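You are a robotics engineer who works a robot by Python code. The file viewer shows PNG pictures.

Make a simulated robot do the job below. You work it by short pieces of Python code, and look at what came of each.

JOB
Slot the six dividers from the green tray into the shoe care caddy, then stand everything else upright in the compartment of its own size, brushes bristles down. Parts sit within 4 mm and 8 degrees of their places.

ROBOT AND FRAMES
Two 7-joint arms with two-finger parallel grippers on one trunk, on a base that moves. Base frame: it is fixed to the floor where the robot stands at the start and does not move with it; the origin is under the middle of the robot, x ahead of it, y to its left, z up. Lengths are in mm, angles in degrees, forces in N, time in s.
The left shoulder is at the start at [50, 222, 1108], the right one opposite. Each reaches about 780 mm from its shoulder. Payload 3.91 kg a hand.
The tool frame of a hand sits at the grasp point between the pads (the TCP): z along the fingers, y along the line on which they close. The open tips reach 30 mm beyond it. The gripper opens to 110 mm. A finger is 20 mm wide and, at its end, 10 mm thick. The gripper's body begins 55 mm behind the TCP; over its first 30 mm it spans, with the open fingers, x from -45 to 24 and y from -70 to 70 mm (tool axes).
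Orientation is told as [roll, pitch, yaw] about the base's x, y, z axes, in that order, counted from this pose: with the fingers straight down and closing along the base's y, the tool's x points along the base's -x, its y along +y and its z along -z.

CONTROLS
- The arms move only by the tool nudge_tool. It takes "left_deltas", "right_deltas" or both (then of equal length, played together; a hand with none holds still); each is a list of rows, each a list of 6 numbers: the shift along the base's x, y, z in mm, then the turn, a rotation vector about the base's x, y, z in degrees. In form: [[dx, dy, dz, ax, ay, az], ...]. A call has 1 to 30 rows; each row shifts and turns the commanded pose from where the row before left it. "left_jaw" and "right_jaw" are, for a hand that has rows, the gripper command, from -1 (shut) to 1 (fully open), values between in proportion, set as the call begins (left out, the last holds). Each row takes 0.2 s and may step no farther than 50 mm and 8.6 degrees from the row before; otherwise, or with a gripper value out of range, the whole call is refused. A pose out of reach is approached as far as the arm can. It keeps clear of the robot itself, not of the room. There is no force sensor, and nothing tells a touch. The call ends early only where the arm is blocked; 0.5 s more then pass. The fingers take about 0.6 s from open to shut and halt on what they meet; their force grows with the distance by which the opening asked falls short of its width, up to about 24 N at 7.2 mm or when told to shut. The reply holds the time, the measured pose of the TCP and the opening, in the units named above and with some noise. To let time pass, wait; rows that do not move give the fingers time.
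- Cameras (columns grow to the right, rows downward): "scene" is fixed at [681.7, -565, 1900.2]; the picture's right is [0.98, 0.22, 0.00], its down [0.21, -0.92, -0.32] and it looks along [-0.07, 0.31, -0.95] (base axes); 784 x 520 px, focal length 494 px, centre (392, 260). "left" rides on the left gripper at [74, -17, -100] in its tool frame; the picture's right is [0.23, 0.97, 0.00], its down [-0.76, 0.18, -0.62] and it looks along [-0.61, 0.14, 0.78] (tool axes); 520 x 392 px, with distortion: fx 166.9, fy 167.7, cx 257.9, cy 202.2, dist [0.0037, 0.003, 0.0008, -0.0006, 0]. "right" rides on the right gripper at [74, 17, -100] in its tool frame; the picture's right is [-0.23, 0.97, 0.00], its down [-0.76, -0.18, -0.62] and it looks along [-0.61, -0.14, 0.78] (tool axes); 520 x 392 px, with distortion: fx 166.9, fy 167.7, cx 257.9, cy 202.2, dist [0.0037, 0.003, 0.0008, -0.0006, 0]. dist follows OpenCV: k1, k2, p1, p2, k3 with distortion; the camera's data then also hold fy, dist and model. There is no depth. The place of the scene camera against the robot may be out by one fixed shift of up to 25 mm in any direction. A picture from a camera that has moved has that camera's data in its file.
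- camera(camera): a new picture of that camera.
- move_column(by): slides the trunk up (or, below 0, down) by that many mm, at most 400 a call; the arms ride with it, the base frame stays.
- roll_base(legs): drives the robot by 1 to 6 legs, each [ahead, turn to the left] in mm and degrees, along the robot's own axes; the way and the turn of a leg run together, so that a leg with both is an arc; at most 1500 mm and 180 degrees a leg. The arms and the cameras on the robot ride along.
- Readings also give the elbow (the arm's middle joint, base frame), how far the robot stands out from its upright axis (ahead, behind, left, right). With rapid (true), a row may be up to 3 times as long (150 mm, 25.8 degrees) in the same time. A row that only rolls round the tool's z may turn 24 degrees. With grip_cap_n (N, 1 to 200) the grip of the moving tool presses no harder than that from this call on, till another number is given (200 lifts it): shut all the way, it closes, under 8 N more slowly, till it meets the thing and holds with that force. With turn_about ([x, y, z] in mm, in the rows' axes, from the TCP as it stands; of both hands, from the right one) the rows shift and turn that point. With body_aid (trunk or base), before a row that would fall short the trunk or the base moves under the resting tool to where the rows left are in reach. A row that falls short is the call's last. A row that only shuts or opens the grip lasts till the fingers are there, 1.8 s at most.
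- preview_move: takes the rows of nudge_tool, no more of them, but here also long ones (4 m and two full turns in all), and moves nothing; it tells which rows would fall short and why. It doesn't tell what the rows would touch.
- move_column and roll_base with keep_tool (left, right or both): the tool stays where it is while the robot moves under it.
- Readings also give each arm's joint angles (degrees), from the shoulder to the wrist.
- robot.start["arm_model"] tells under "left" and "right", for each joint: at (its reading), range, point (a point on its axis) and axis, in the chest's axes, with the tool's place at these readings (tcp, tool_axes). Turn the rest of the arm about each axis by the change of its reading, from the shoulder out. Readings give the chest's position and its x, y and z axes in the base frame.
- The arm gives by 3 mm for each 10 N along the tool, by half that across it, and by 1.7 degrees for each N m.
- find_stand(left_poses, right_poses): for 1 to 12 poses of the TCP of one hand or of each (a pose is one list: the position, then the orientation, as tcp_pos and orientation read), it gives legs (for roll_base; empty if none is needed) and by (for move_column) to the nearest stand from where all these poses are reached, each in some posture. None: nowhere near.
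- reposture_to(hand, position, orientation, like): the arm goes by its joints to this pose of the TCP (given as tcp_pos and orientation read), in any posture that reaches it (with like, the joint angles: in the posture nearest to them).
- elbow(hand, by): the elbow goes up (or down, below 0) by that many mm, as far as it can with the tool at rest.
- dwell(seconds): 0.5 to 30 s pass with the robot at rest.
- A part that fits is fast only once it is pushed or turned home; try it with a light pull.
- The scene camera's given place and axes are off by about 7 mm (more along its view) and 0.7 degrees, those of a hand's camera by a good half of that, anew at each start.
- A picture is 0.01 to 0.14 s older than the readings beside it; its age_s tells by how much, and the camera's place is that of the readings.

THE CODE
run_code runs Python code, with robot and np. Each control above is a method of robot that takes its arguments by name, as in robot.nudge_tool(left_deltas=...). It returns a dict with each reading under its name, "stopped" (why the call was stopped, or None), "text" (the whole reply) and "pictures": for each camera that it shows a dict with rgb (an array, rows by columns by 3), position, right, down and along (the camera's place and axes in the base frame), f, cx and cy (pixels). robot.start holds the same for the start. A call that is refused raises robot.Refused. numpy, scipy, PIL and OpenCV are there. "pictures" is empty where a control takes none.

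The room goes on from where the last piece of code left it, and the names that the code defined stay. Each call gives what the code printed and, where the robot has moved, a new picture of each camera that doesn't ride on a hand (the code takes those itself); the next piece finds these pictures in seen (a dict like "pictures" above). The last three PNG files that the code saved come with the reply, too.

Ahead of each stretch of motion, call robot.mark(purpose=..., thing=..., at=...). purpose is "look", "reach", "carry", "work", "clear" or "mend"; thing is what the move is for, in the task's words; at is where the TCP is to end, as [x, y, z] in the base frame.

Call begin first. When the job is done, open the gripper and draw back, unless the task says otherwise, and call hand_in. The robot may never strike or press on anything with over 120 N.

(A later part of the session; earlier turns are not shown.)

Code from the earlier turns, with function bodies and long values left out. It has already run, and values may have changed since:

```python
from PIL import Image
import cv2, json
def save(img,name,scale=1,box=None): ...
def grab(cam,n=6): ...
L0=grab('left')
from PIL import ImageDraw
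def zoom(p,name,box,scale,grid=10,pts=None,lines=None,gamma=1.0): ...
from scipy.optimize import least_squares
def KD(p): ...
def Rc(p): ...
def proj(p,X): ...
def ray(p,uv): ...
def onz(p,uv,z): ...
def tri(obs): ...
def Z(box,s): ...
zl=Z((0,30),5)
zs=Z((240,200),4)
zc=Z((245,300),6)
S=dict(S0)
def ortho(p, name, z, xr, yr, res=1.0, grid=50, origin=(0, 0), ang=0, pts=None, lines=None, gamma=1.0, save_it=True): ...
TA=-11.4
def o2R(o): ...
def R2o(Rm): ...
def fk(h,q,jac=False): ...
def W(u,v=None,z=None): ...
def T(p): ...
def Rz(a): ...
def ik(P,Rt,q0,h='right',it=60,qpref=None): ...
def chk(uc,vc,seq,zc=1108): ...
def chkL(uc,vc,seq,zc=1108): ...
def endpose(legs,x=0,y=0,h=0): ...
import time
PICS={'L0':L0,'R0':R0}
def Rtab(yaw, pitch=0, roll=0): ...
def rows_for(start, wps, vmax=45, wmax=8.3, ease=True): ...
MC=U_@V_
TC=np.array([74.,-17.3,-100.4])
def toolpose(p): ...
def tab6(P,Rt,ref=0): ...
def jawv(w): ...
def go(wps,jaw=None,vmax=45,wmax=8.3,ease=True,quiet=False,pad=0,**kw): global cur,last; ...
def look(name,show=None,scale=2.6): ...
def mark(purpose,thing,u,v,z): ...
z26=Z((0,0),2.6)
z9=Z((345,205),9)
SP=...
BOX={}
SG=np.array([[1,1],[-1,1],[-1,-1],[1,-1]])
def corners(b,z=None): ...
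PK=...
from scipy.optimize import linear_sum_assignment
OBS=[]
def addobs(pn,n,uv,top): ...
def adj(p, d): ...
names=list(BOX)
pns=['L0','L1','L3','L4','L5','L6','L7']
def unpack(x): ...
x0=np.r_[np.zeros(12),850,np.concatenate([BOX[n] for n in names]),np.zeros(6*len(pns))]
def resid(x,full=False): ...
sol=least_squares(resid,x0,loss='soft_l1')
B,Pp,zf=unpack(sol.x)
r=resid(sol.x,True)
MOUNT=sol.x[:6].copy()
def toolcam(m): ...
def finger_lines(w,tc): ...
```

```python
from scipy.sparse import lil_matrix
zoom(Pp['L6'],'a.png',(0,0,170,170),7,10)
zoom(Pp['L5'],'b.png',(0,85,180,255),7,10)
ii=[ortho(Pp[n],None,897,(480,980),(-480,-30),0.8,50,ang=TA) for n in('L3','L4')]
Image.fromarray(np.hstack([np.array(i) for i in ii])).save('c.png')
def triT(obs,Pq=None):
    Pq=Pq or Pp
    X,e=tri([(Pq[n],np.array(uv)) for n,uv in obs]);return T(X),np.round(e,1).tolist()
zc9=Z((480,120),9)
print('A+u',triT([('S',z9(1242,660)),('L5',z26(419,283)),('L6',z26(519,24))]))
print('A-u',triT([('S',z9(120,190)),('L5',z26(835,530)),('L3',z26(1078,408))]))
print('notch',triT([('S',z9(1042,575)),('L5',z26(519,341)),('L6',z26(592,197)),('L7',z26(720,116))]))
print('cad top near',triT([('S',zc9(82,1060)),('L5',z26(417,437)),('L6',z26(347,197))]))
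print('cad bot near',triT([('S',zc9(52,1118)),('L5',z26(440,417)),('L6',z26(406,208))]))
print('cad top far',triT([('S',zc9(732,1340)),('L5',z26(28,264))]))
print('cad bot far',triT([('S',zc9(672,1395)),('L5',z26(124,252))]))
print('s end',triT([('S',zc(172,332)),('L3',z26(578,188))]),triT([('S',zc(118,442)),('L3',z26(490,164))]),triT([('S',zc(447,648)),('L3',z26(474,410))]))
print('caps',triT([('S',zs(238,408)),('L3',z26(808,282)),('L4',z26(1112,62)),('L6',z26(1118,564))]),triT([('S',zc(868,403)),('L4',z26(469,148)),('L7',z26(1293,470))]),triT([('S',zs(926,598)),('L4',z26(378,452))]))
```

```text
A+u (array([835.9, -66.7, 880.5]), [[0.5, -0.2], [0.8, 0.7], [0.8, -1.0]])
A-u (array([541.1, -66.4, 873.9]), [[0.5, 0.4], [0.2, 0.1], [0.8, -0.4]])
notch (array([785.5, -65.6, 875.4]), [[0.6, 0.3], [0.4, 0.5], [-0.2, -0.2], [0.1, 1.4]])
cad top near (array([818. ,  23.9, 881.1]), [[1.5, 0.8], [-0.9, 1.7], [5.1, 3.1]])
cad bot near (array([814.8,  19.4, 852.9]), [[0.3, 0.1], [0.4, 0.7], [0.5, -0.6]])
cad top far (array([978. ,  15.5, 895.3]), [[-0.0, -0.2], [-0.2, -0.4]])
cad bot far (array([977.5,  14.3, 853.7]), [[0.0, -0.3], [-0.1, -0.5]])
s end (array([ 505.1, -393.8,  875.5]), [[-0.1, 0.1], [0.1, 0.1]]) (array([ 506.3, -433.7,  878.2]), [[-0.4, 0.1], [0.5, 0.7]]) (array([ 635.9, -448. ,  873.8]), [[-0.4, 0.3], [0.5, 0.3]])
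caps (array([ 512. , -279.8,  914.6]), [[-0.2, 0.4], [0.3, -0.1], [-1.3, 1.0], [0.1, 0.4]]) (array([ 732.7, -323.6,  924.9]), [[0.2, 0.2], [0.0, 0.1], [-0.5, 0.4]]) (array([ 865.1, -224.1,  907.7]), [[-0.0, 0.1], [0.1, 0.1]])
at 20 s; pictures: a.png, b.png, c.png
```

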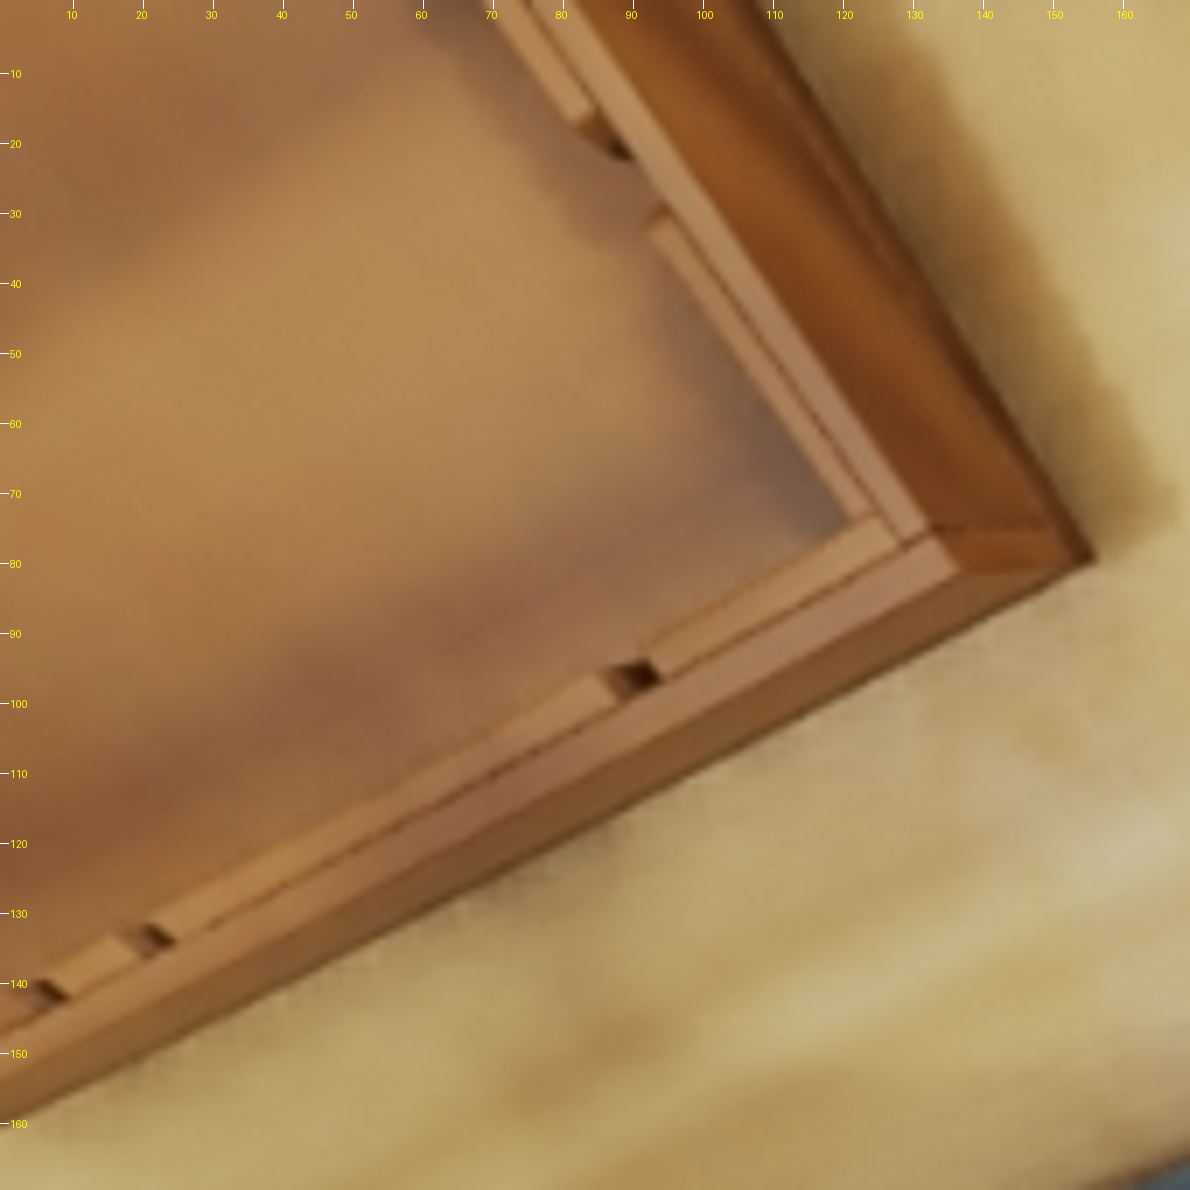

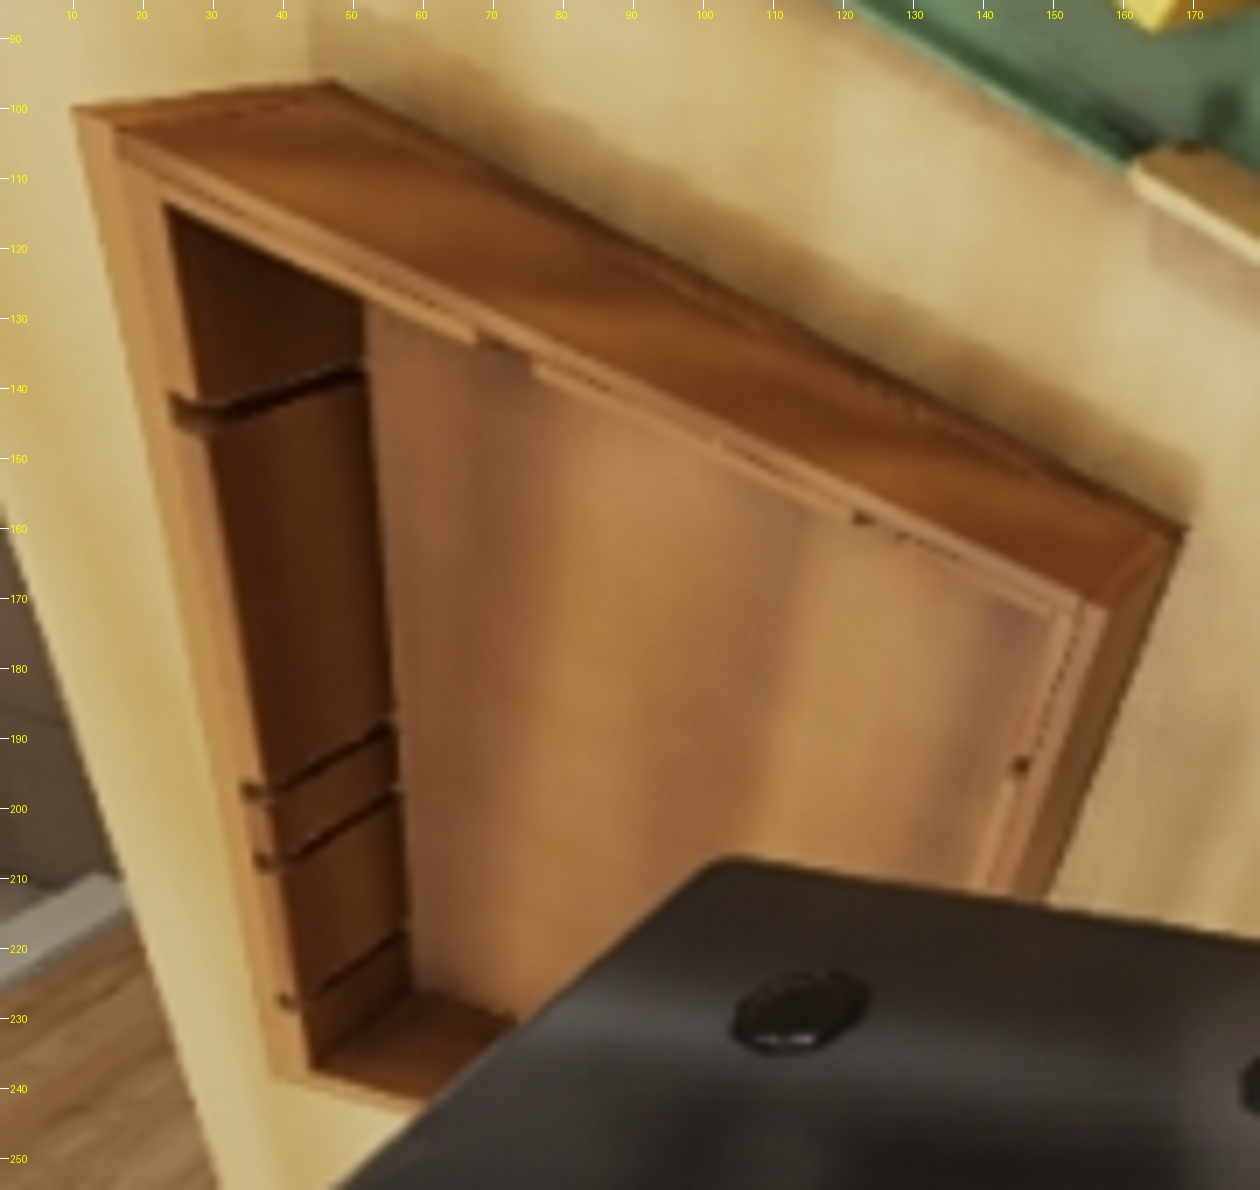

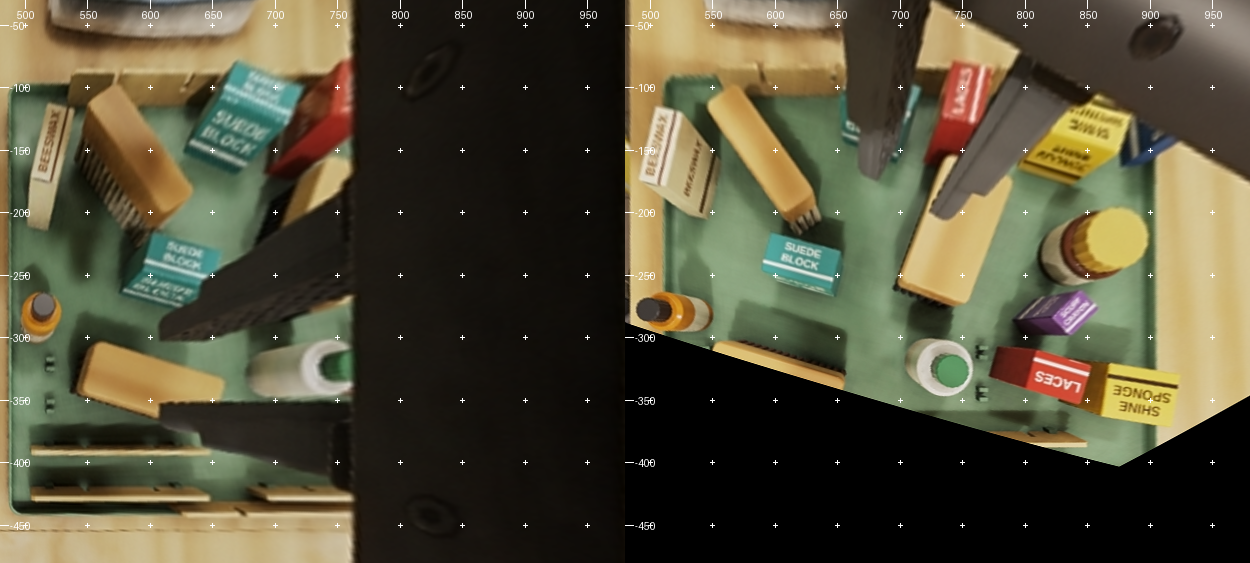

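```python
open('fit.py','w').write('''
import numpy as np, cv2
from scipy.optimize import least_squares
from scipy.ndimage import map_coordinates, gaussian_filter1d
''')
from scipy.ndimage import map_coordinates
OBJ={n:dict(kind='box',x=B[n].copy()) for n in names}
OBJ['blue']['x']=np.array([924,-116,-82,42,17,915.])
for n in('brN','brL','brM'): OBJ[n]['kind']='brush'
OBJ['A']=dict(kind='plate',x=np.array([688.5,-66.3,0,295,4,877.]))
OBJ['B']=dict(kind='plate',x=np.array([783,-448,0,295,4,877.]))
OBJ['s1']=dict(kind='plate',x=np.array([582,-393.8,0,154,4,877.]))
OBJ['s2']=dict(kind='plate',x=np.array([582,-433.7,0,154,4,877.]))
OBJ['s3']=dict(kind='plate',x=np.array([789,-393.8,0,154,4,877.]))
OBJ['s4']=dict(kind='plate',x=np.array([789,-433.7,0,154,4,877.]))
OBJ['caddy']=dict(kind='caddy',x=np.array([899,171,-1.6,163,306,894.,10.,857.]))
# round things: u,v,body radius,shoulder z,cap radius,top z
OBJ['bottO']=dict(kind='cyl',x=np.array([512,-280,14.5,900,8,914.6]))
OBJ['bottW']=dict(kind='cyl',x=np.array([732.7,-323.6,21,910,11,925.]))
OBJ['jar']=dict(kind='cyl',x=np.array([865,-224,28,893,23,908.]))
ZF=np.array([852.,850.])  # tray floor, table
def obj_pts(o,zf):
    """sample points on the edges: returns points and a second point along the edge"""
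    x=o['x'];k=o['kind'];E=[]
    def seg(a,b,n,lo=.12):
        t=np.linspace(lo,1-lo,n)[:,None];P=a+(b-a)*t;E.append((P,P+(b-a)*1e-3))
    if k=='cyl':
        th=np.linspace(0,2*np.pi,20,endpoint=False)
        for r,z in((x[4],x[5]),(x[2],o.get('zb',zf[0])+1)):
            c=lambda t:np.c_[x[0]+r*np.cos(t),x[1]+r*np.sin(t),np.full(len(t),z)]
            E.append((c(th),c(th+1e-3)))
    else:
        c=corners(x);zb=o.get('zb',zf[1] if k=='caddy' else zf[0]);b=corners(x,zb)
        nn=o.setdefault('nn',[max(2,min(16,int(x[3]/7))),max(2,min(24,int(x[4]/7)))])
        for i in range(4):
            j=(i+1)%4;n=nn[i%2]
            if k=='plate' and i%2: seg(c[i],c[j],1,.5);continue
            seg(c[i],c[j],n,.2 if k=='brush' else (.04 if k in('caddy','plate') else .12))
            if k in('box','caddy'): seg(b[i],b[j],n)
        if k in('box','caddy','plate'):
            for i in range(4): seg(c[i],b[i],5 if k!='plate' else 2,.12 if k!='plate' else .25)
        if k=='caddy':
            y=x.copy();y[3]-=2*x[6];y[4]-=2*x[6];c=corners(y);b=corners(y,x[7])
            for i in range(4):
                j=(i+1)%4;seg(c[i],c[j],nn[i%2],.04);seg(b[i],b[j],nn[i%2],.1)
    return np.vstack([e[0] for e in E]),np.vstack([e[1] for e in E])
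def occl_boxes(objs,zf):
    L=[]
    for n,o in objs.items():
        x=o['x'];zb=o.get('zb',zf[0])
        if o['kind']=='cyl':
            for a in(0,30,60): L.append((n,x[0],x[1],a,x[2]*1.4,x[2]*1.4,zb,x[3]));L.append((n,x[0],x[1],a,x[4]*1.35,x[4]*1.35,zb,x[5]))
        elif o['kind']=='caddy':
            c,s=np.cos(np.radians(x[2])),np.sin(np.radians(x[2]))
            for sg in(1,-1):
                d=sg*(x[3]-x[6])/2;L.append((n,x[0]+c*d,x[1]+s*d,x[2],x[6],x[4],zf[1],x[5]))
                d=sg*(x[4]-x[6])/2;L.append((n,x[0]-s*d,x[1]+c*d,x[2],x[3],x[6],zf[1],x[5]))
            L.append((n,x[0],x[1],x[2],x[3],x[4],zf[1],x[7]))
        else: L.append((n,x[0],x[1],x[2],x[3],x[4],zb,x[5]))
    return L
def visible(C,P,name,boxes):
    ok=np.ones(len(P),bool)
    for n,u,v,a,l,w,z0,z1 in boxes:
        m=-0.3 if n==name else 2.0
        R_=Rz(a);c=np.array([u,v,(z0+z1)/2]);h=np.array([l,w,z1-z0])/2+m
        o=(P-c)@R_;d=(C-P)@R_;d[np.abs(d)<1e-9]=1e-9
        t1=(-h-o)/d;t2=(h-o)/d;tn=np.minimum(t1,t2).max(1);tf=np.maximum(t1,t2).min(1)
        ok&=~((tn<tf)&(tf>1e-4)&(tn<1))
    return ok
def hand_mask(w,extra=None):
    m=np.zeros((392,520),np.uint8);tc=toolcam(MOUNT)
    cv2.fillPoly(m,[np.array([(0,300),(44,256),(102,205),(384,250),(412,292),(520,392),(0,392)])],1)
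    for s in(1,-1):
        for (t,z1) in((10,31),(17,8)):
            P=[[x,s*(w/2+y),z] for x in(-11,11) for y in(0,t+2) for z in(z1,-50)]
            cv2.fillConvexPoly(m,cv2.convexHull(proj(tc,P).astype(np.int32)),1)
        P=[[x,s*(w/2+y),z] for x in(-14,16) for y in(-2,24) for z in(-36,-55)]
        cv2.fillConvexPoly(m,cv2.convexHull(proj(tc,P).astype(np.int32)),1)
    if extra is not None: cv2.fillConvexPoly(m,cv2.convexHull(proj(tc,extra).astype(np.int32)),1)
    return cv2.dilate(m,np.ones((7,7),np.uint8))
def edge_find(p,uv,tan,rng_):
    if 'fl' not in p: p['fl']=[np.ascontiguousarray(p['rgb'][...,c].astype(np.float32)) for c in range(3)]
    nrm=np.c_[-tan[:,1],tan[:,0]];s=np.arange(-rng_-1.5,rng_+1.51,.25)
    Q=uv[:,None,None]+nrm[:,None,None]*s[None,:,None,None]+tan[:,None,None]*np.array([-1.5,-.75,0,.75,1.5])[None,None,:,None]
    sh=Q.shape;Q=Q.reshape(len(uv),-1,2).astype(np.float32)
    pr=np.stack([cv2.remap(f,Q[...,0],Q[...,1],cv2.INTER_CUBIC).reshape(sh[:3]).mean(2) for f in p['fl']],-1)
    g=np.linalg.norm(pr[:,4:]-pr[:,:-4],axis=2);s=s[2:-2]
    pk=np.zeros_like(g,bool);pk[:,1:-1]=(g[:,1:-1]>=g[:,:-2])&(g[:,1:-1]>g[:,2:])
    sc=np.where(pk&(np.abs(s)<=rng_),np.sqrt(g)*np.exp(-.5*(s/(rng_*.7))**2),0);k=sc.argmax(1).clip(1,len(s)-2);i=np.arange(len(uv))
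    a,b,c=g[i,k-1],g[i,k],g[i,k+1];off=s[k]+.25*np.clip(.5*(a-c)/np.minimum(a-2*b+c,-1e-6),-1,1)
    return uv+nrm*off[:,None],nrm,(sc.max(1)>0)&(b>10),b
def correspond(p,objs,which,zf,rng_,mask=None):
    boxes=occl_boxes(objs,zf);C=T(p['position']);out={}
    H,Wd=p['rgb'].shape[:2]
    for n in which:
        P,P2=obj_pts(objs[n],zf);front=((W(P)-p['position'])@Rc(p)[2])>0.3*np.linalg.norm(W(P)-p['position'],axis=1)
        uv=proj(p,W(P));t=proj(p,W(P2))-uv;t/=np.linalg.norm(t,axis=1)[:,None]+1e-12
        ok=front&(uv[:,0]>4)&(uv[:,0]<Wd-5)&(uv[:,1]>4)&(uv[:,1]<H-5)
        if not ok.any():continue
        ok&=visible(C,P,n,boxes)
        if mask is not None: ok&=mask[np.clip(uv[:,1],0,H-1).astype(int),np.clip(uv[:,0],0,Wd-1).astype(int)]==0
        idx=np.where(ok)[0]
        if len(idx)==0:continue
        q,nr,good,g=edge_find(p,uv[idx],t[idx],rng_)
        if good.any(): out[n]=(idx[good],q[good],nr[good],np.minimum(1,g[good]/30)**.5)
    return out
def overlay(p,objs,name,box=(0,0,520,290),scale=2.8,which=None,zf=None,gamma=1.0):
    zf=ZF if zf is None else zf;pts=[];boxes=occl_boxes(objs,zf)
    for n in (which or objs):
        P,_=obj_pts(objs[n],zf);ok=visible(T(p['position']),P,n,boxes)&(((W(P)-p['position'])@Rc(p)[2])>20);pts+=list(proj(p,W(P[ok]))) if ok.any() else []
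    return zoom(p,name,box,scale,20,pts=[q for q in pts if abs(q).max()<2000],gamma=gamma)
for n in('L0','L1','L2'): PICS[n]['w']=110.1
SCN=sol.x[6:12].copy();DP={n:np.zeros(6) for n in PICS}
def cam(n): return adj(PICS[n],SCN) if n.startswith('S') else adj(adj(PICS[n],DP.get(n,np.zeros(6))),MOUNT)
def finger_edges(w):
    t=np.linspace(20,-25,8)
    L=[np.c_[np.full(8,-10.),np.full(8,w/2),t]]
    if w>60: L.append(np.c_[np.full(8,-10.),np.full(8,-w/2),t])
    else: L.append(np.c_[np.full(8,10.),np.full(8,-w/2),t])
    return np.vstack(L)
def ba(pn,objs,which,rngs=(3,2,1.5),free_cam=True,prior=None,fscale=.5,verbose=True,fing=('L0','L5')):
    global MOUNT,SCN,ZF
    x00={n:objs[n]['x'].copy() for n in which};M0=MOUNT.copy();hp=[n for n in pn if not n.startswith('S')]
    for rg in rngs:
        co={n:correspond(cam(n),objs,which,ZF,rg*(.6 if n.startswith('S') else 1),PICS[n].get('mask') if n.startswith('S') else hand_mask(PICS[n]['w'],PICS[n].get('held'))) for n in pn}
        fo=[]
        if free_cam:
          for n in fing:
            P=finger_edges(PICS[n]['w']);tc=toolcam(MOUNT);uv=proj(tc,P);t=proj(tc,P+[0,0,.01])-uv;t/=np.linalg.norm(t,axis=1)[:,None]
            q,nr,good,g=edge_find(PICS[n],uv,t,max(rg,2.5));fo.append((P[good],q[good],nr[good]))
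        sl={};o=14+6*len(hp)
        for n in which: sl[n]=slice(o,o+len(objs[n]['x']));o+=len(objs[n]['x'])
        x0=np.r_[MOUNT,SCN,ZF,np.concatenate([DP.get(n,np.zeros(6)) for n in hp]+[objs[n]['x'] for n in which])]
        blocks=[]
        def f(x,rec=False):
            r=[];pts={n:W(obj_pts(dict(objs[n],x=x[sl[n]]),x[12:14])[0]) for n in which}
            for n in pn:
                if n.startswith('S'): p=adj(PICS[n],x[6:12]);cc=list(range(6,12))
                else: i=14+6*hp.index(n);p=adj(adj(PICS[n],x[i:i+6]),x[:6]);cc=list(range(6))+list(range(i,i+6))
                if not co[n]: continue
                uv=proj(p,np.vstack([pts[m][c[0]] for m,c in co[n].items()]));k=0
                for m,(idx,q,nr,wt) in co[n].items():
                    e=((uv[k:k+len(idx)]-q)*nr).sum(1)*wt/fscale*(1 if not n.startswith('S') else .8);k+=len(idx)
                    e=np.sign(e)*np.sqrt(np.log1p(e*e));r.append(e)
                    if rec: blocks.append((len(e),cc+[12,13]+list(range(sl[m].start,sl[m].stop))))
            for P,q,nr in fo:
                e=((proj(toolcam(x[:6]),P)-q)*nr).sum(1)/.5;r.append(e)
                if rec: blocks.append((len(e),list(range(6))))
            ref=np.r_[np.zeros(12) if free_cam else x0[:12],x0[12:14],np.zeros(6*len(hp)),np.concatenate([x00[n] for n in which])]
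            sg=np.r_[[3,3,3,.3,.3,.3,10,10,10,.7,.7,.7,2,2] if free_cam else [.01]*14,np.tile([.4,.4,.4,.08,.08,.08],len(hp)),np.concatenate([(prior or {}).get(n,np.full(len(x00[n]),4.)) for n in which])]
            r.append((x-ref)/sg)
            return np.concatenate(r)
        r0=f(x0,True);J=lil_matrix((len(r0),len(x0)),dtype=int);k=0
        for m,cc in blocks:
            for c in cc: J[k:k+m,c]=1
            k+=m
        for i in range(len(x0)): J[k+i,i]=1
        from scipy.optimize._numdiff import approx_derivative,group_columns
        grp=group_columns(J.tocsc());x=x0.copy();lam=1e-3;c0=(r0**2).sum();rr=r0
        for it in range(8):
            Jm=approx_derivative(f,x,method='2-point',abs_step=1e-4,f0=rr,sparsity=(J.tocsc(),grp)).toarray();H=Jm.T@Jm;g=Jm.T@rr
            for tr in range(5):
                dx=-np.linalg.solve(H+lam*np.diag(np.diag(H)),g);r1=f(x+dx)
                if (r1**2).sum()<c0: x=x+dx;rr=r1;lam*=.2;break
                lam*=20
            c1=(rr**2).sum()
            if c0-c1<1e-4*c0:break
            c0=c1
        if free_cam: MOUNT=x[:6].copy();SCN=x[6:12].copy();ZF=x[12:14].copy()
        for i,n in enumerate(hp): DP[n]=x[14+6*i:20+6*i].copy()
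        for n in which: objs[n]['x']=x[sl[n]].copy()
    sd=np.sqrt(np.diag(np.linalg.inv(H)))
    if verbose:
        print('n',k,'rms',np.sqrt((rr[:k]**2).mean())*fscale,'mount',MOUNT.round(2).tolist(),sd[:6].round(2).tolist(),'ZF',ZF)
        for n in which: print('%-7s'%n,objs[n]['x'].round(2).tolist(),'sd',sd[sl[n]].round(1).tolist())
t0=time.time()
ba(['S','L0','L1','L3','L4','L5','L6','L7'],OBJ,list(OBJ),rngs=(4,3,2.5,2));print(time.time()-t0,SCN)
overlay(cam('L4'),OBJ,'a.png');overlay(cam('L5'),OBJ,'b.png');overlay(cam('L6'),OBJ,'c.png')
```

```text
n 3818 rms 0.272947055159362 mount [4.17, 6.68, 0.41, -0.07, 0.18, -0.27] [0.14, 0.49, 0.61, 0.04, 0.05, 0.06] ZF [850.  847.7]
bees    [517.2, -156.98, 77.02, 56.86, 16.84, 914.94] sd [0.2, 0.3, 0.3, 0.2, 0.2, 0.7]
suede1  [684.23, -105.63, -21.78, 56.21, 24.55, 904.79] sd [0.2, 0.2, 0.3, 0.3, 0.2, 0.7]
laces1  [747.56, -114.48, 78.51, 41.97, 30.32, 913.03] sd [0.2, 0.3, 0.2, 0.2, 0.1, 0.8]
shine1  [852.07, -123.99, -17.35, 56.32, 42.51, 900.48] sd [0.3, 0.3, 0.3, 0.2, 0.2, 0.8]
blue    [925.93, -113.45, -82.9, 42.6, 18.15, 918.87] sd [0.5, 0.4, 0.9, 0.4, 0.6, 0.8]
suede2  [621.79, -240.14, -15.16, 55.95, 30.24, 904.77] sd [0.2, 0.2, 0.2, 0.2, 0.1, 0.7]
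purple  [831.61, -279.25, 42.79, 30.42, 17.11, 908.38] sd [0.4, 0.3, 0.6, 0.3, 0.3, 0.9]
laces2  [817.1, -329.08, -16.87, 42.49, 30.74, 912.3] sd [0.4, 0.3, 0.3, 0.3, 0.2, 0.8]
shine2  [890.57, -345.03, -8.85, 56.52, 42.78, 899.89] sd [0.5, 0.4, 0.3, 0.4, 0.2, 0.8]
brN     [589.15, -151.97, -54.34, 105.72, 30.42, 903.91] sd [0.2, 0.2, 0.2, 0.3, 0.2, 0.7]
brL     [743.39, -214.89, 69.51, 106.01, 56.25, 903.98] sd [0.2, 0.3, 0.2, 0.2, 0.1, 0.7]
brM     [603.08, -340.53, -16.69, 107.52, 39.16, 915.0] sd [0.4, 0.3, 0.4, 0.7, 0.3, 0.8]
A       [688.48, -64.38, 0.25, 296.71, 4.24, 878.43] sd [0.3, 0.3, 0.1, 0.5, 0.1, 0.7]
B       [785.85, -446.8, 0.33, 295.61, 4.03, 876.82] sd [0.7, 0.4, 0.1, 1.2, 0.3, 0.8]
s1      [584.28, -394.15, 0.17, 155.46, 4.46, 878.59] sd [0.4, 0.3, 0.2, 0.6, 0.2, 0.8]
s2      [584.18, -433.69, 0.31, 155.34, 4.47, 878.22] sd [0.4, 0.3, 0.1, 0.6, 0.2, 0.8]
s3      [789.79, -392.98, 0.42, 152.6, 4.29, 878.88] sd [0.6, 0.4, 0.2, 1.1, 0.2, 0.8]
s4      [789.81, -432.55, 0.35, 154.43, 4.81, 878.68] sd [0.7, 0.4, 0.2, 1.1, 0.3, 0.8]
caddy   [900.92, 175.85, -1.04, 167.0, 308.53, 891.03, 9.44, 857.48] sd [0.5, 0.7, 0.1, 0.3, 0.7, 0.8, 0.1, 0.8]
bottO   [512.69, -279.37, 15.15, 900.0, 8.64, 918.46] sd [0.3, 0.3, 0.1, 4.0, 0.1, 0.7]
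bottW   [732.86, -322.94, 21.37, 910.0, 11.63, 926.47] sd [0.3, 0.3, 0.2, 4.0, 0.1, 0.7]
jar     [866.65, -222.22, 28.3, 893.0, 23.48, 906.14] sd [0.4, 0.4, 0.3, 4.0, 0.2, 0.8]
21.0661838054657 [-3.5 -6.2  4.6 -0.4  0.7 -0.5]
at 20 s; pictures: a.png, b.png, c.png
```

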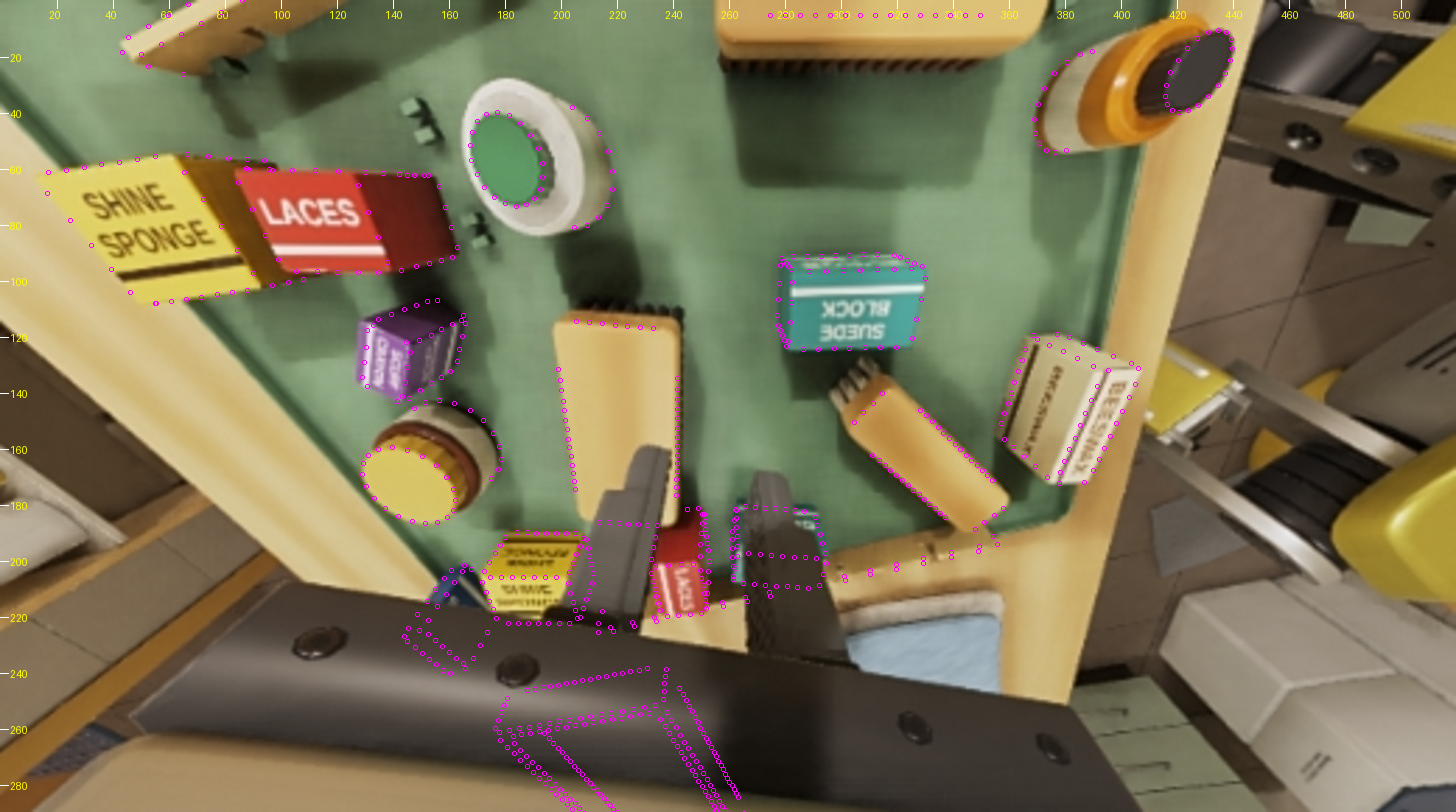

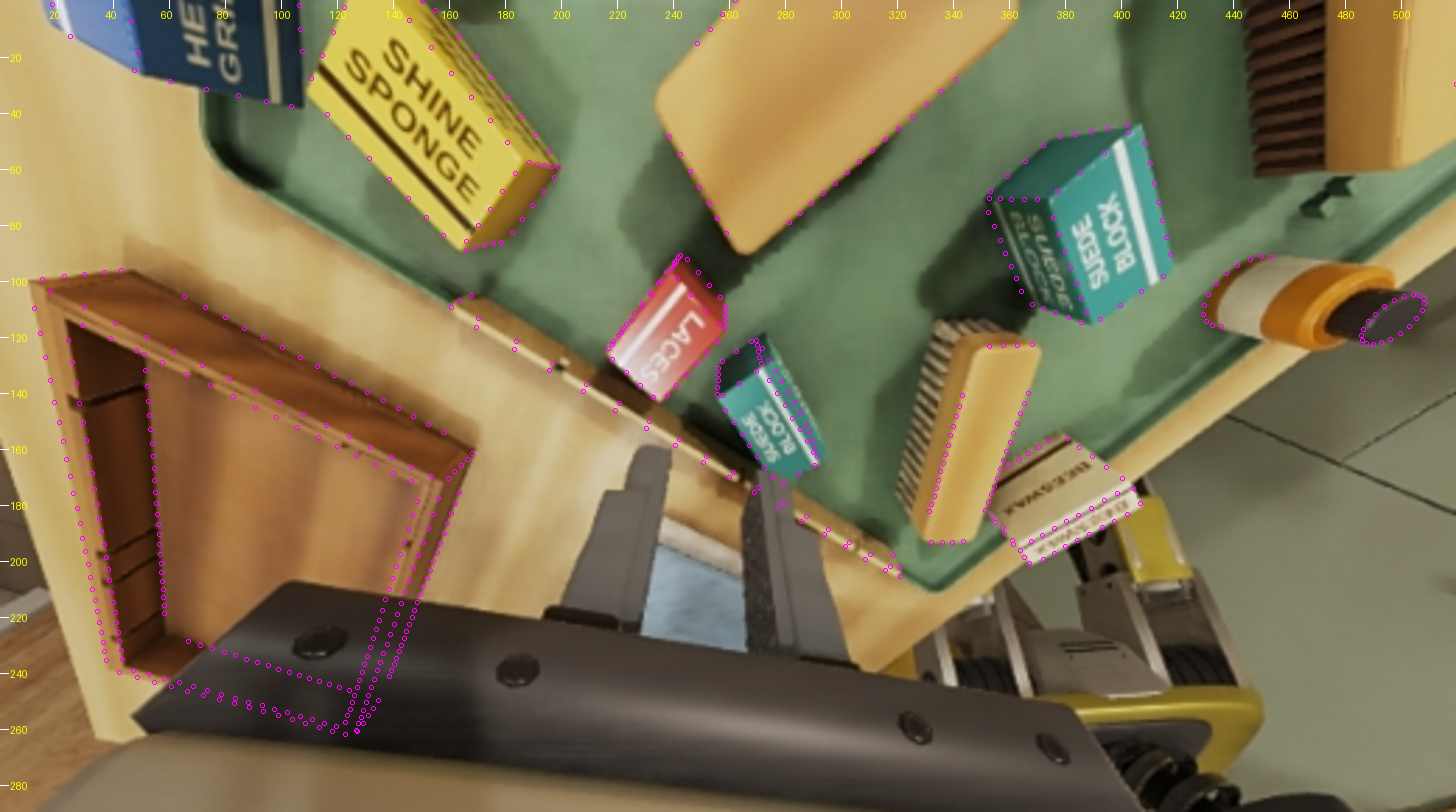

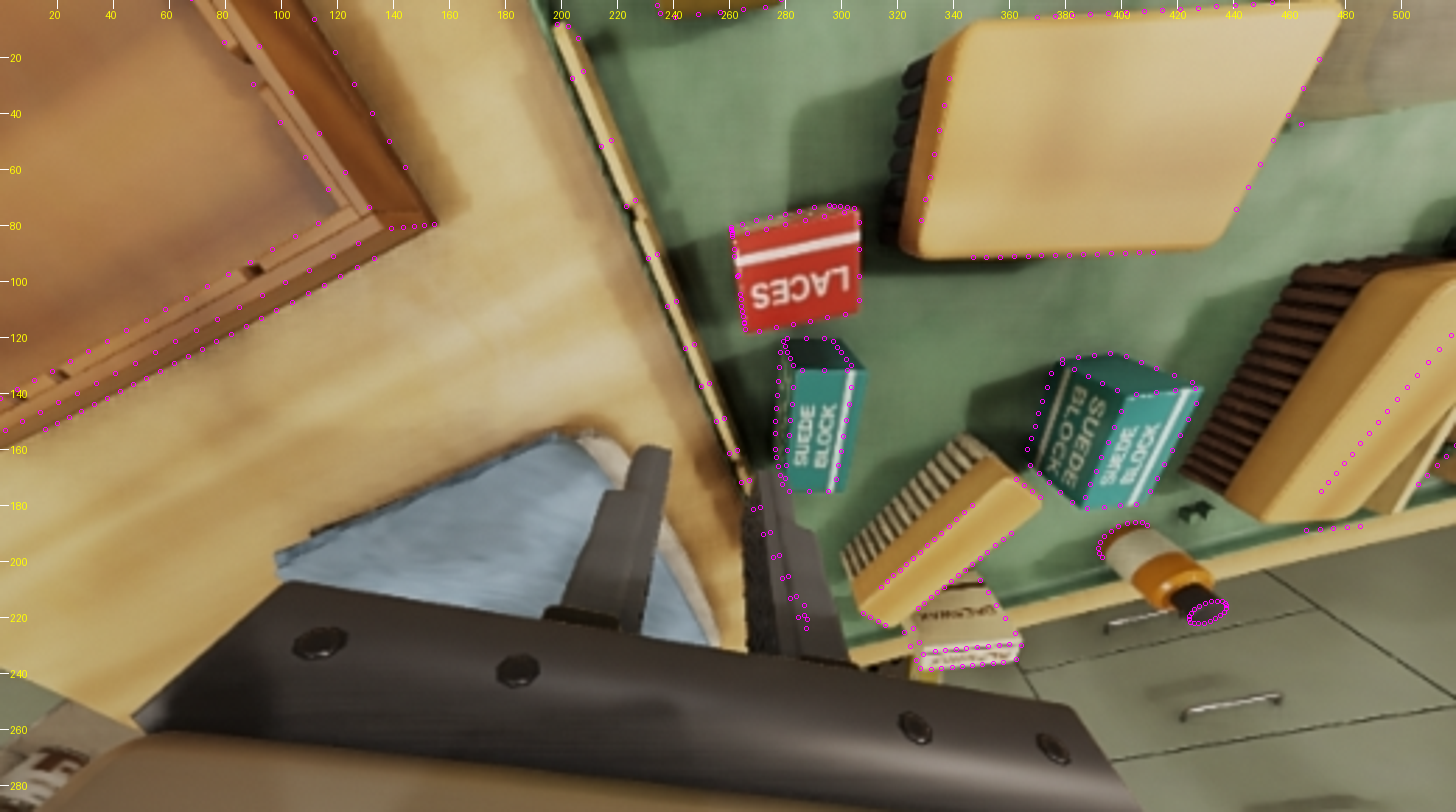

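```python
OBJ['suede1']['x']=np.array([683.2,-108.2,-21.8,56.2,30.3,904.8]);OBJ['brM']['x']=np.array([601.5,-339.7,-16.7,106,42.4,904])
ba(['S','L0','L1','L3','L4','L5','L6','L7'],OBJ,list(OBJ),rngs=(2.5,2,1.5));print(SCN,{k:v.round(2).tolist() for k,v in DP.items() if v.any()})
def planeview(p,o,ex,ey,xr,yr,res=.25,grid=10,gamma=1.,label=''):
    # view of the plane through o (table frame) with axes ex, ey
    us=np.arange(xr[0],xr[1],res);vs=np.arange(yr[1],yr[0],-res);U,V=np.meshgrid(us,vs)
    P=W(np.array(o,float)+U.reshape(-1,1)*np.array(ex,float)+V.reshape(-1,1)*np.array(ey,float))
    uv=proj(p,P);uv[((P-p['position'])@Rc(p)[2])<5]=-10;uv=uv.reshape(U.shape+(2,)).astype(np.float32)
    rgb=(255*(p['rgb']/255.)**gamma).astype(np.uint8)
    im=Image.fromarray(cv2.remap(rgb,uv[...,0],uv[...,1],cv2.INTER_CUBIC));d=ImageDraw.Draw(im)
    for u in np.arange(np.ceil(xr[0]/grid)*grid,xr[1],grid):
        x=(u-xr[0])/res;d.line([(x,0),(x,8)],fill=(255,255,255));d.text((x-8,9),'%d'%u,fill=(255,255,255))
    for v in np.arange(np.ceil(yr[0]/grid)*grid,yr[1],grid):
        y=(yr[1]-v)/res;d.line([(0,y),(8,y)],fill=(255,255,255));d.text((10,y-5),'%d'%v,fill=(255,255,255))
    d.text((im.width-60,im.height-14),label,fill=(255,255,0))
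    return np.array(im)
def face(n,pn,side,**k):
    x=OBJ[n]['x'];R_=Rz(x[2]);return planeview(cam(pn),np.array([x[0],x[1],0])+R_[:,1]*side*x[4]/2,R_[:,0],[0,0,1],(-160,160),(845,888),label=n+' '+pn,**k)
Image.fromarray(np.vstack([face('A','L3',-1),face('A','L4',-1),face('A','L1',-1),face('A','S',-1),face('B','L0',1),face('B','L7',1)])).save('a.png')
Image.fromarray(np.vstack([face('s1','L3',1),face('s2','L3',1),face('s1','R0',1),face('s3','L4',1),face('s3','L0',1),face('s4','L0',1),face('s3','L7',1)])).save('b.png')
x=OBJ['caddy']['x'];R_=Rz(x[2])
Image.fromarray(np.vstack([planeview(cam(n),[x[0],x[1],x[5]],-R_[:,1],R_[:,0],(-160,160),(-90,90),label=n,res=.3) for n in('S','L6')])).save('c.png')
```

```text
n 3915 rms 0.24685612420630482 mount [4.14, 6.6, 0.46, -0.08, 0.18, -0.3] [0.14, 0.49, 0.61, 0.04, 0.05, 0.06] ZF [849.5 847.5]
bees    [517.21, -156.85, 77.04, 56.71, 16.8, 914.69] sd [0.2, 0.2, 0.3, 0.2, 0.2, 0.7]
suede1  [683.16, -108.01, -22.08, 56.25, 30.31, 904.3] sd [0.2, 0.2, 0.3, 0.2, 0.2, 0.7]
laces1  [747.7, -114.31, 78.43, 41.94, 30.37, 912.91] sd [0.2, 0.3, 0.2, 0.2, 0.1, 0.8]
shine1  [852.23, -123.73, -17.3, 56.32, 42.54, 900.31] sd [0.3, 0.3, 0.3, 0.2, 0.2, 0.8]
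blue    [926.24, -113.11, -82.87, 42.71, 18.04, 918.75] sd [0.5, 0.4, 0.8, 0.4, 0.6, 0.8]
suede2  [621.93, -240.02, -15.15, 55.95, 30.22, 904.62] sd [0.2, 0.2, 0.2, 0.2, 0.1, 0.7]
purple  [831.88, -279.12, 42.65, 30.39, 17.1, 908.07] sd [0.4, 0.3, 0.6, 0.3, 0.3, 0.9]
laces2  [817.39, -328.99, -16.91, 42.49, 30.77, 911.92] sd [0.4, 0.3, 0.3, 0.3, 0.2, 0.8]
shine2  [890.89, -344.93, -8.85, 56.58, 42.81, 899.56] sd [0.5, 0.4, 0.3, 0.4, 0.2, 0.8]
brN     [589.2, -151.84, -54.32, 105.76, 30.46, 903.72] sd [0.2, 0.2, 0.2, 0.3, 0.2, 0.7]
brL     [743.5, -214.74, 69.46, 106.03, 56.37, 903.79] sd [0.2, 0.3, 0.2, 0.2, 0.1, 0.7]
brM     [599.99, -338.39, -15.88, 105.78, 43.07, 902.98] sd [0.3, 0.3, 0.2, 0.4, 0.2, 0.7]
A       [688.51, -64.25, 0.3, 296.79, 4.27, 878.48] sd [0.3, 0.3, 0.1, 0.5, 0.1, 0.7]
B       [786.24, -446.86, 0.37, 295.73, 4.11, 876.44] sd [0.7, 0.4, 0.1, 1.2, 0.3, 0.8]
s1      [584.6, -394.16, 0.27, 155.4, 4.45, 878.86] sd [0.4, 0.3, 0.2, 0.6, 0.2, 0.8]
s2      [584.46, -433.79, 0.33, 155.49, 4.43, 877.91] sd [0.4, 0.3, 0.1, 0.6, 0.2, 0.8]
s3      [789.46, -392.97, 0.48, 153.66, 4.32, 878.54] sd [0.6, 0.4, 0.2, 0.9, 0.2, 0.8]
s4      [790.13, -432.56, 0.37, 154.47, 4.81, 878.36] sd [0.7, 0.4, 0.2, 1.1, 0.3, 0.8]
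caddy   [901.06, 176.62, -1.01, 167.25, 309.15, 890.82, 9.48, 857.24] sd [0.5, 0.7, 0.1, 0.3, 0.7, 0.8, 0.1, 0.8]
bottO   [512.81, -279.28, 15.12, 900.0, 8.63, 918.21] sd [0.3, 0.3, 0.1, 4.0, 0.1, 0.7]
bottW   [733.06, -322.82, 21.36, 910.0, 11.65, 926.27] sd [0.3, 0.3, 0.2, 4.0, 0.1, 0.7]
jar     [866.88, -222.03, 28.25, 893.0, 23.48, 905.93] sd [0.4, 0.4, 0.3, 4.0, 0.2, 0.8]
[-4.3 -5.3  4.1 -0.4  0.7 -0.5] {'L0': [0.16, -0.47, -0.14, 0.07, 0.03, 0.02], 'L1': [0.55, 0.22, -0.07, -0.04, 0.03, -0.02], 'L3': [0.52, 0.11, 0.38, -0.04, 0.07, -0.03], 'L4': [0.69, -0.09, -1.04, 0.08, 0.09, 0.13], 'L5': [0.86, -0.05, 0.03, -0.04, -0.0, 0.0], 'L6': [-0.2, -0.42, -0.1, 0.06, 0.02, -0.06], 'L7': [0.22, -0.89, -0.42, 0.04, 0.02, -0.11]}
at 20 s; pictures: a.png, b.png, c.png
```

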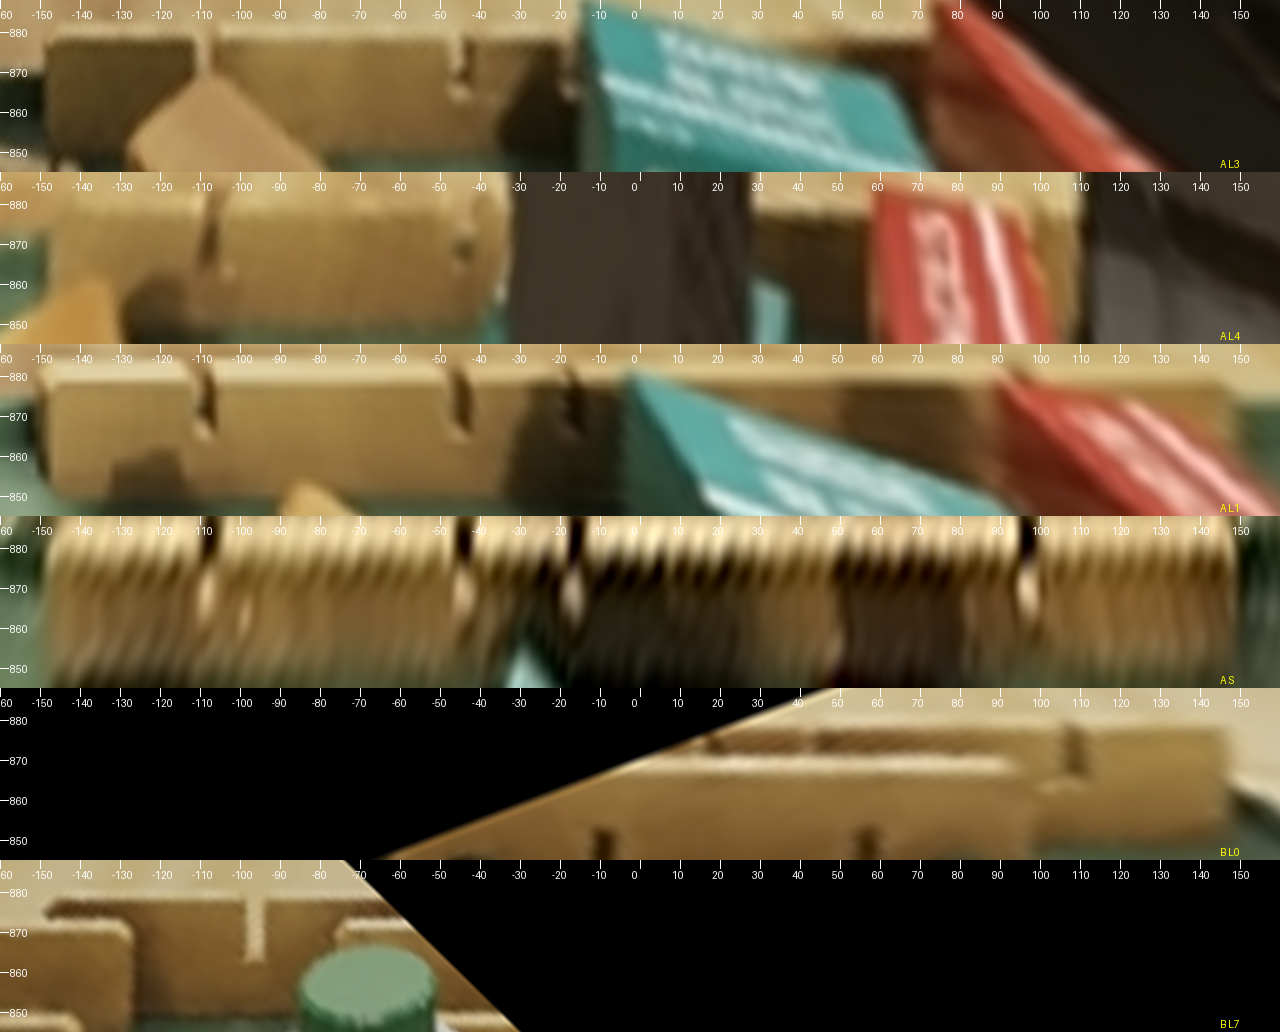

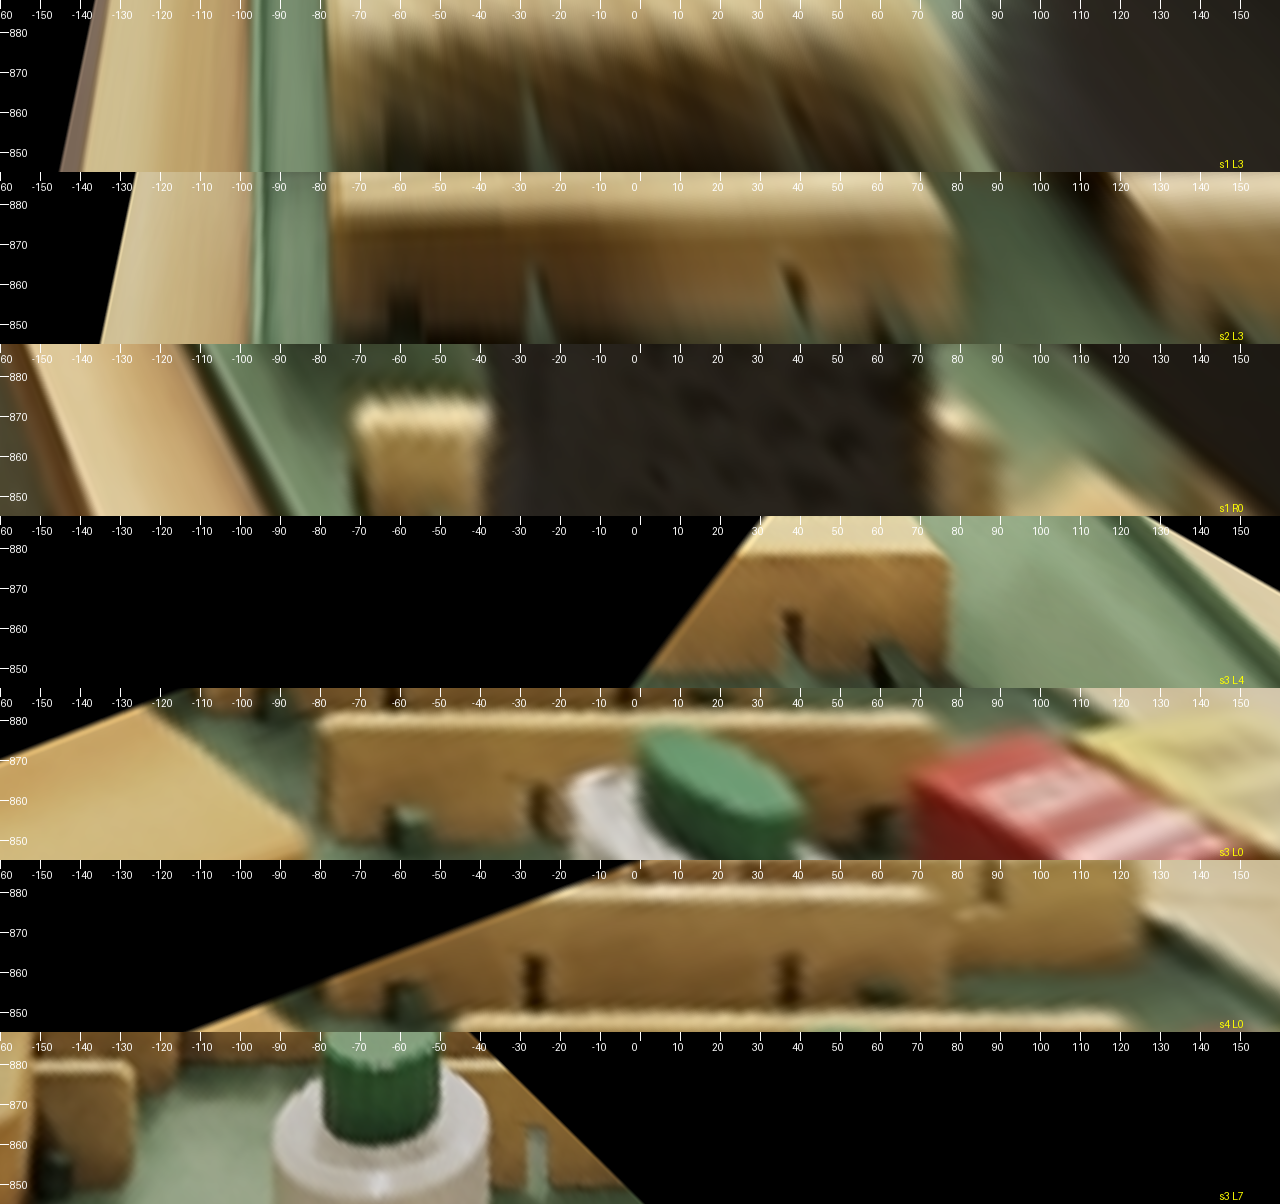

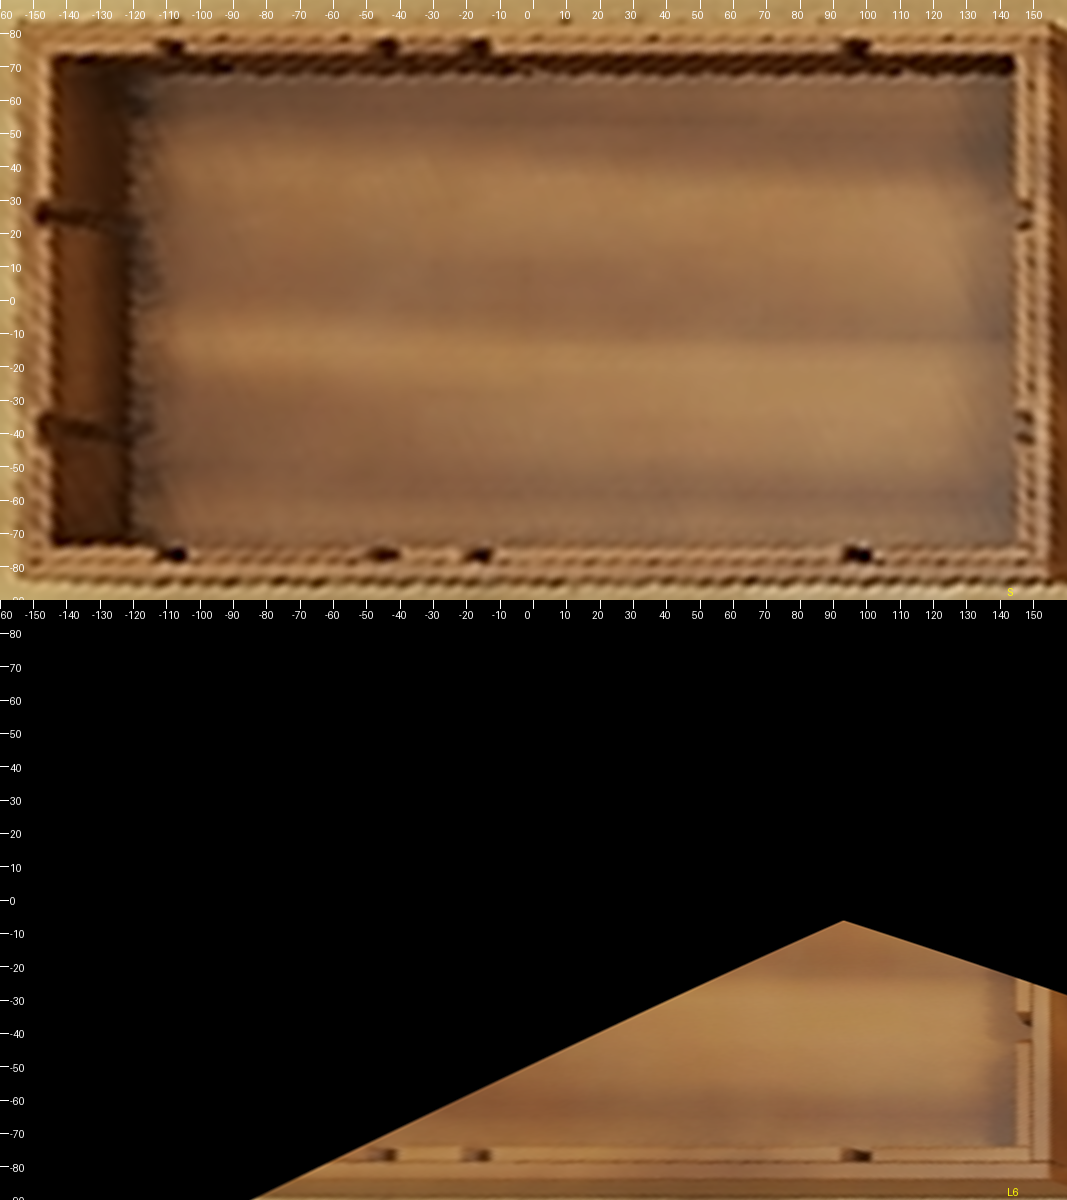

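```python
zoom(PICS['L5'],'a.png',(205,145,295,205),12,10,lines=finger_lines(24.5,toolcam(MOUNT)),gamma=.6)
ims=[]
for z in(852,857,862):
    ims.append(np.hstack([planeview(cam(n),[0,0,z],[1,0,0],[0,1,0],(470,560),(-100,-35),label=n+' %d'%z,res=.25) for n in('L1','L3','L5','L0')]))
Image.fromarray(np.vstack(ims)).save('b.png')
print(last['text'])
```

```text
time: 19.8
left_tcp_pos: [671.4, -200.6, 976.3]
left_orientation: [0.2, -0.1, 168.6]
left_gripper_width: 24.5
left_joint angles: [116.9, 86.0, -106.5, 112.2, -84.2, 98.7, 76.6]
left_elbow: [641.1, 83.5, 1120.2]
right_tcp_pos: [67.5, -507.9, 1092.8]
right_orientation: [0.0, 0.0, -61.5]
right_gripper_width: 110.3
right_joint angles: [-15.1, 126.9, 36.2, 117.0, 128.9, -87.4, 42.9]
right_elbow: [-201.5, -399.6, 1284.4]
left joints allow a turn about the tool's z of: [240.0, -90.0]
trunk travel left (down, up): [-350.0, 132.0]
robot x, y, heading: [145.2, -82.7, -61.6]
stands out: [411.0, 293.0, 578.0, 528.0]
chest position: [143.4, -84.2, 1106.8]
chest axes: [[0.4761, -0.8794, 0.0], [0.8794, 0.4761, 0.0], [0.0, 0.0, 1.0]]
at 20 s; pictures: a.png, b.png
```

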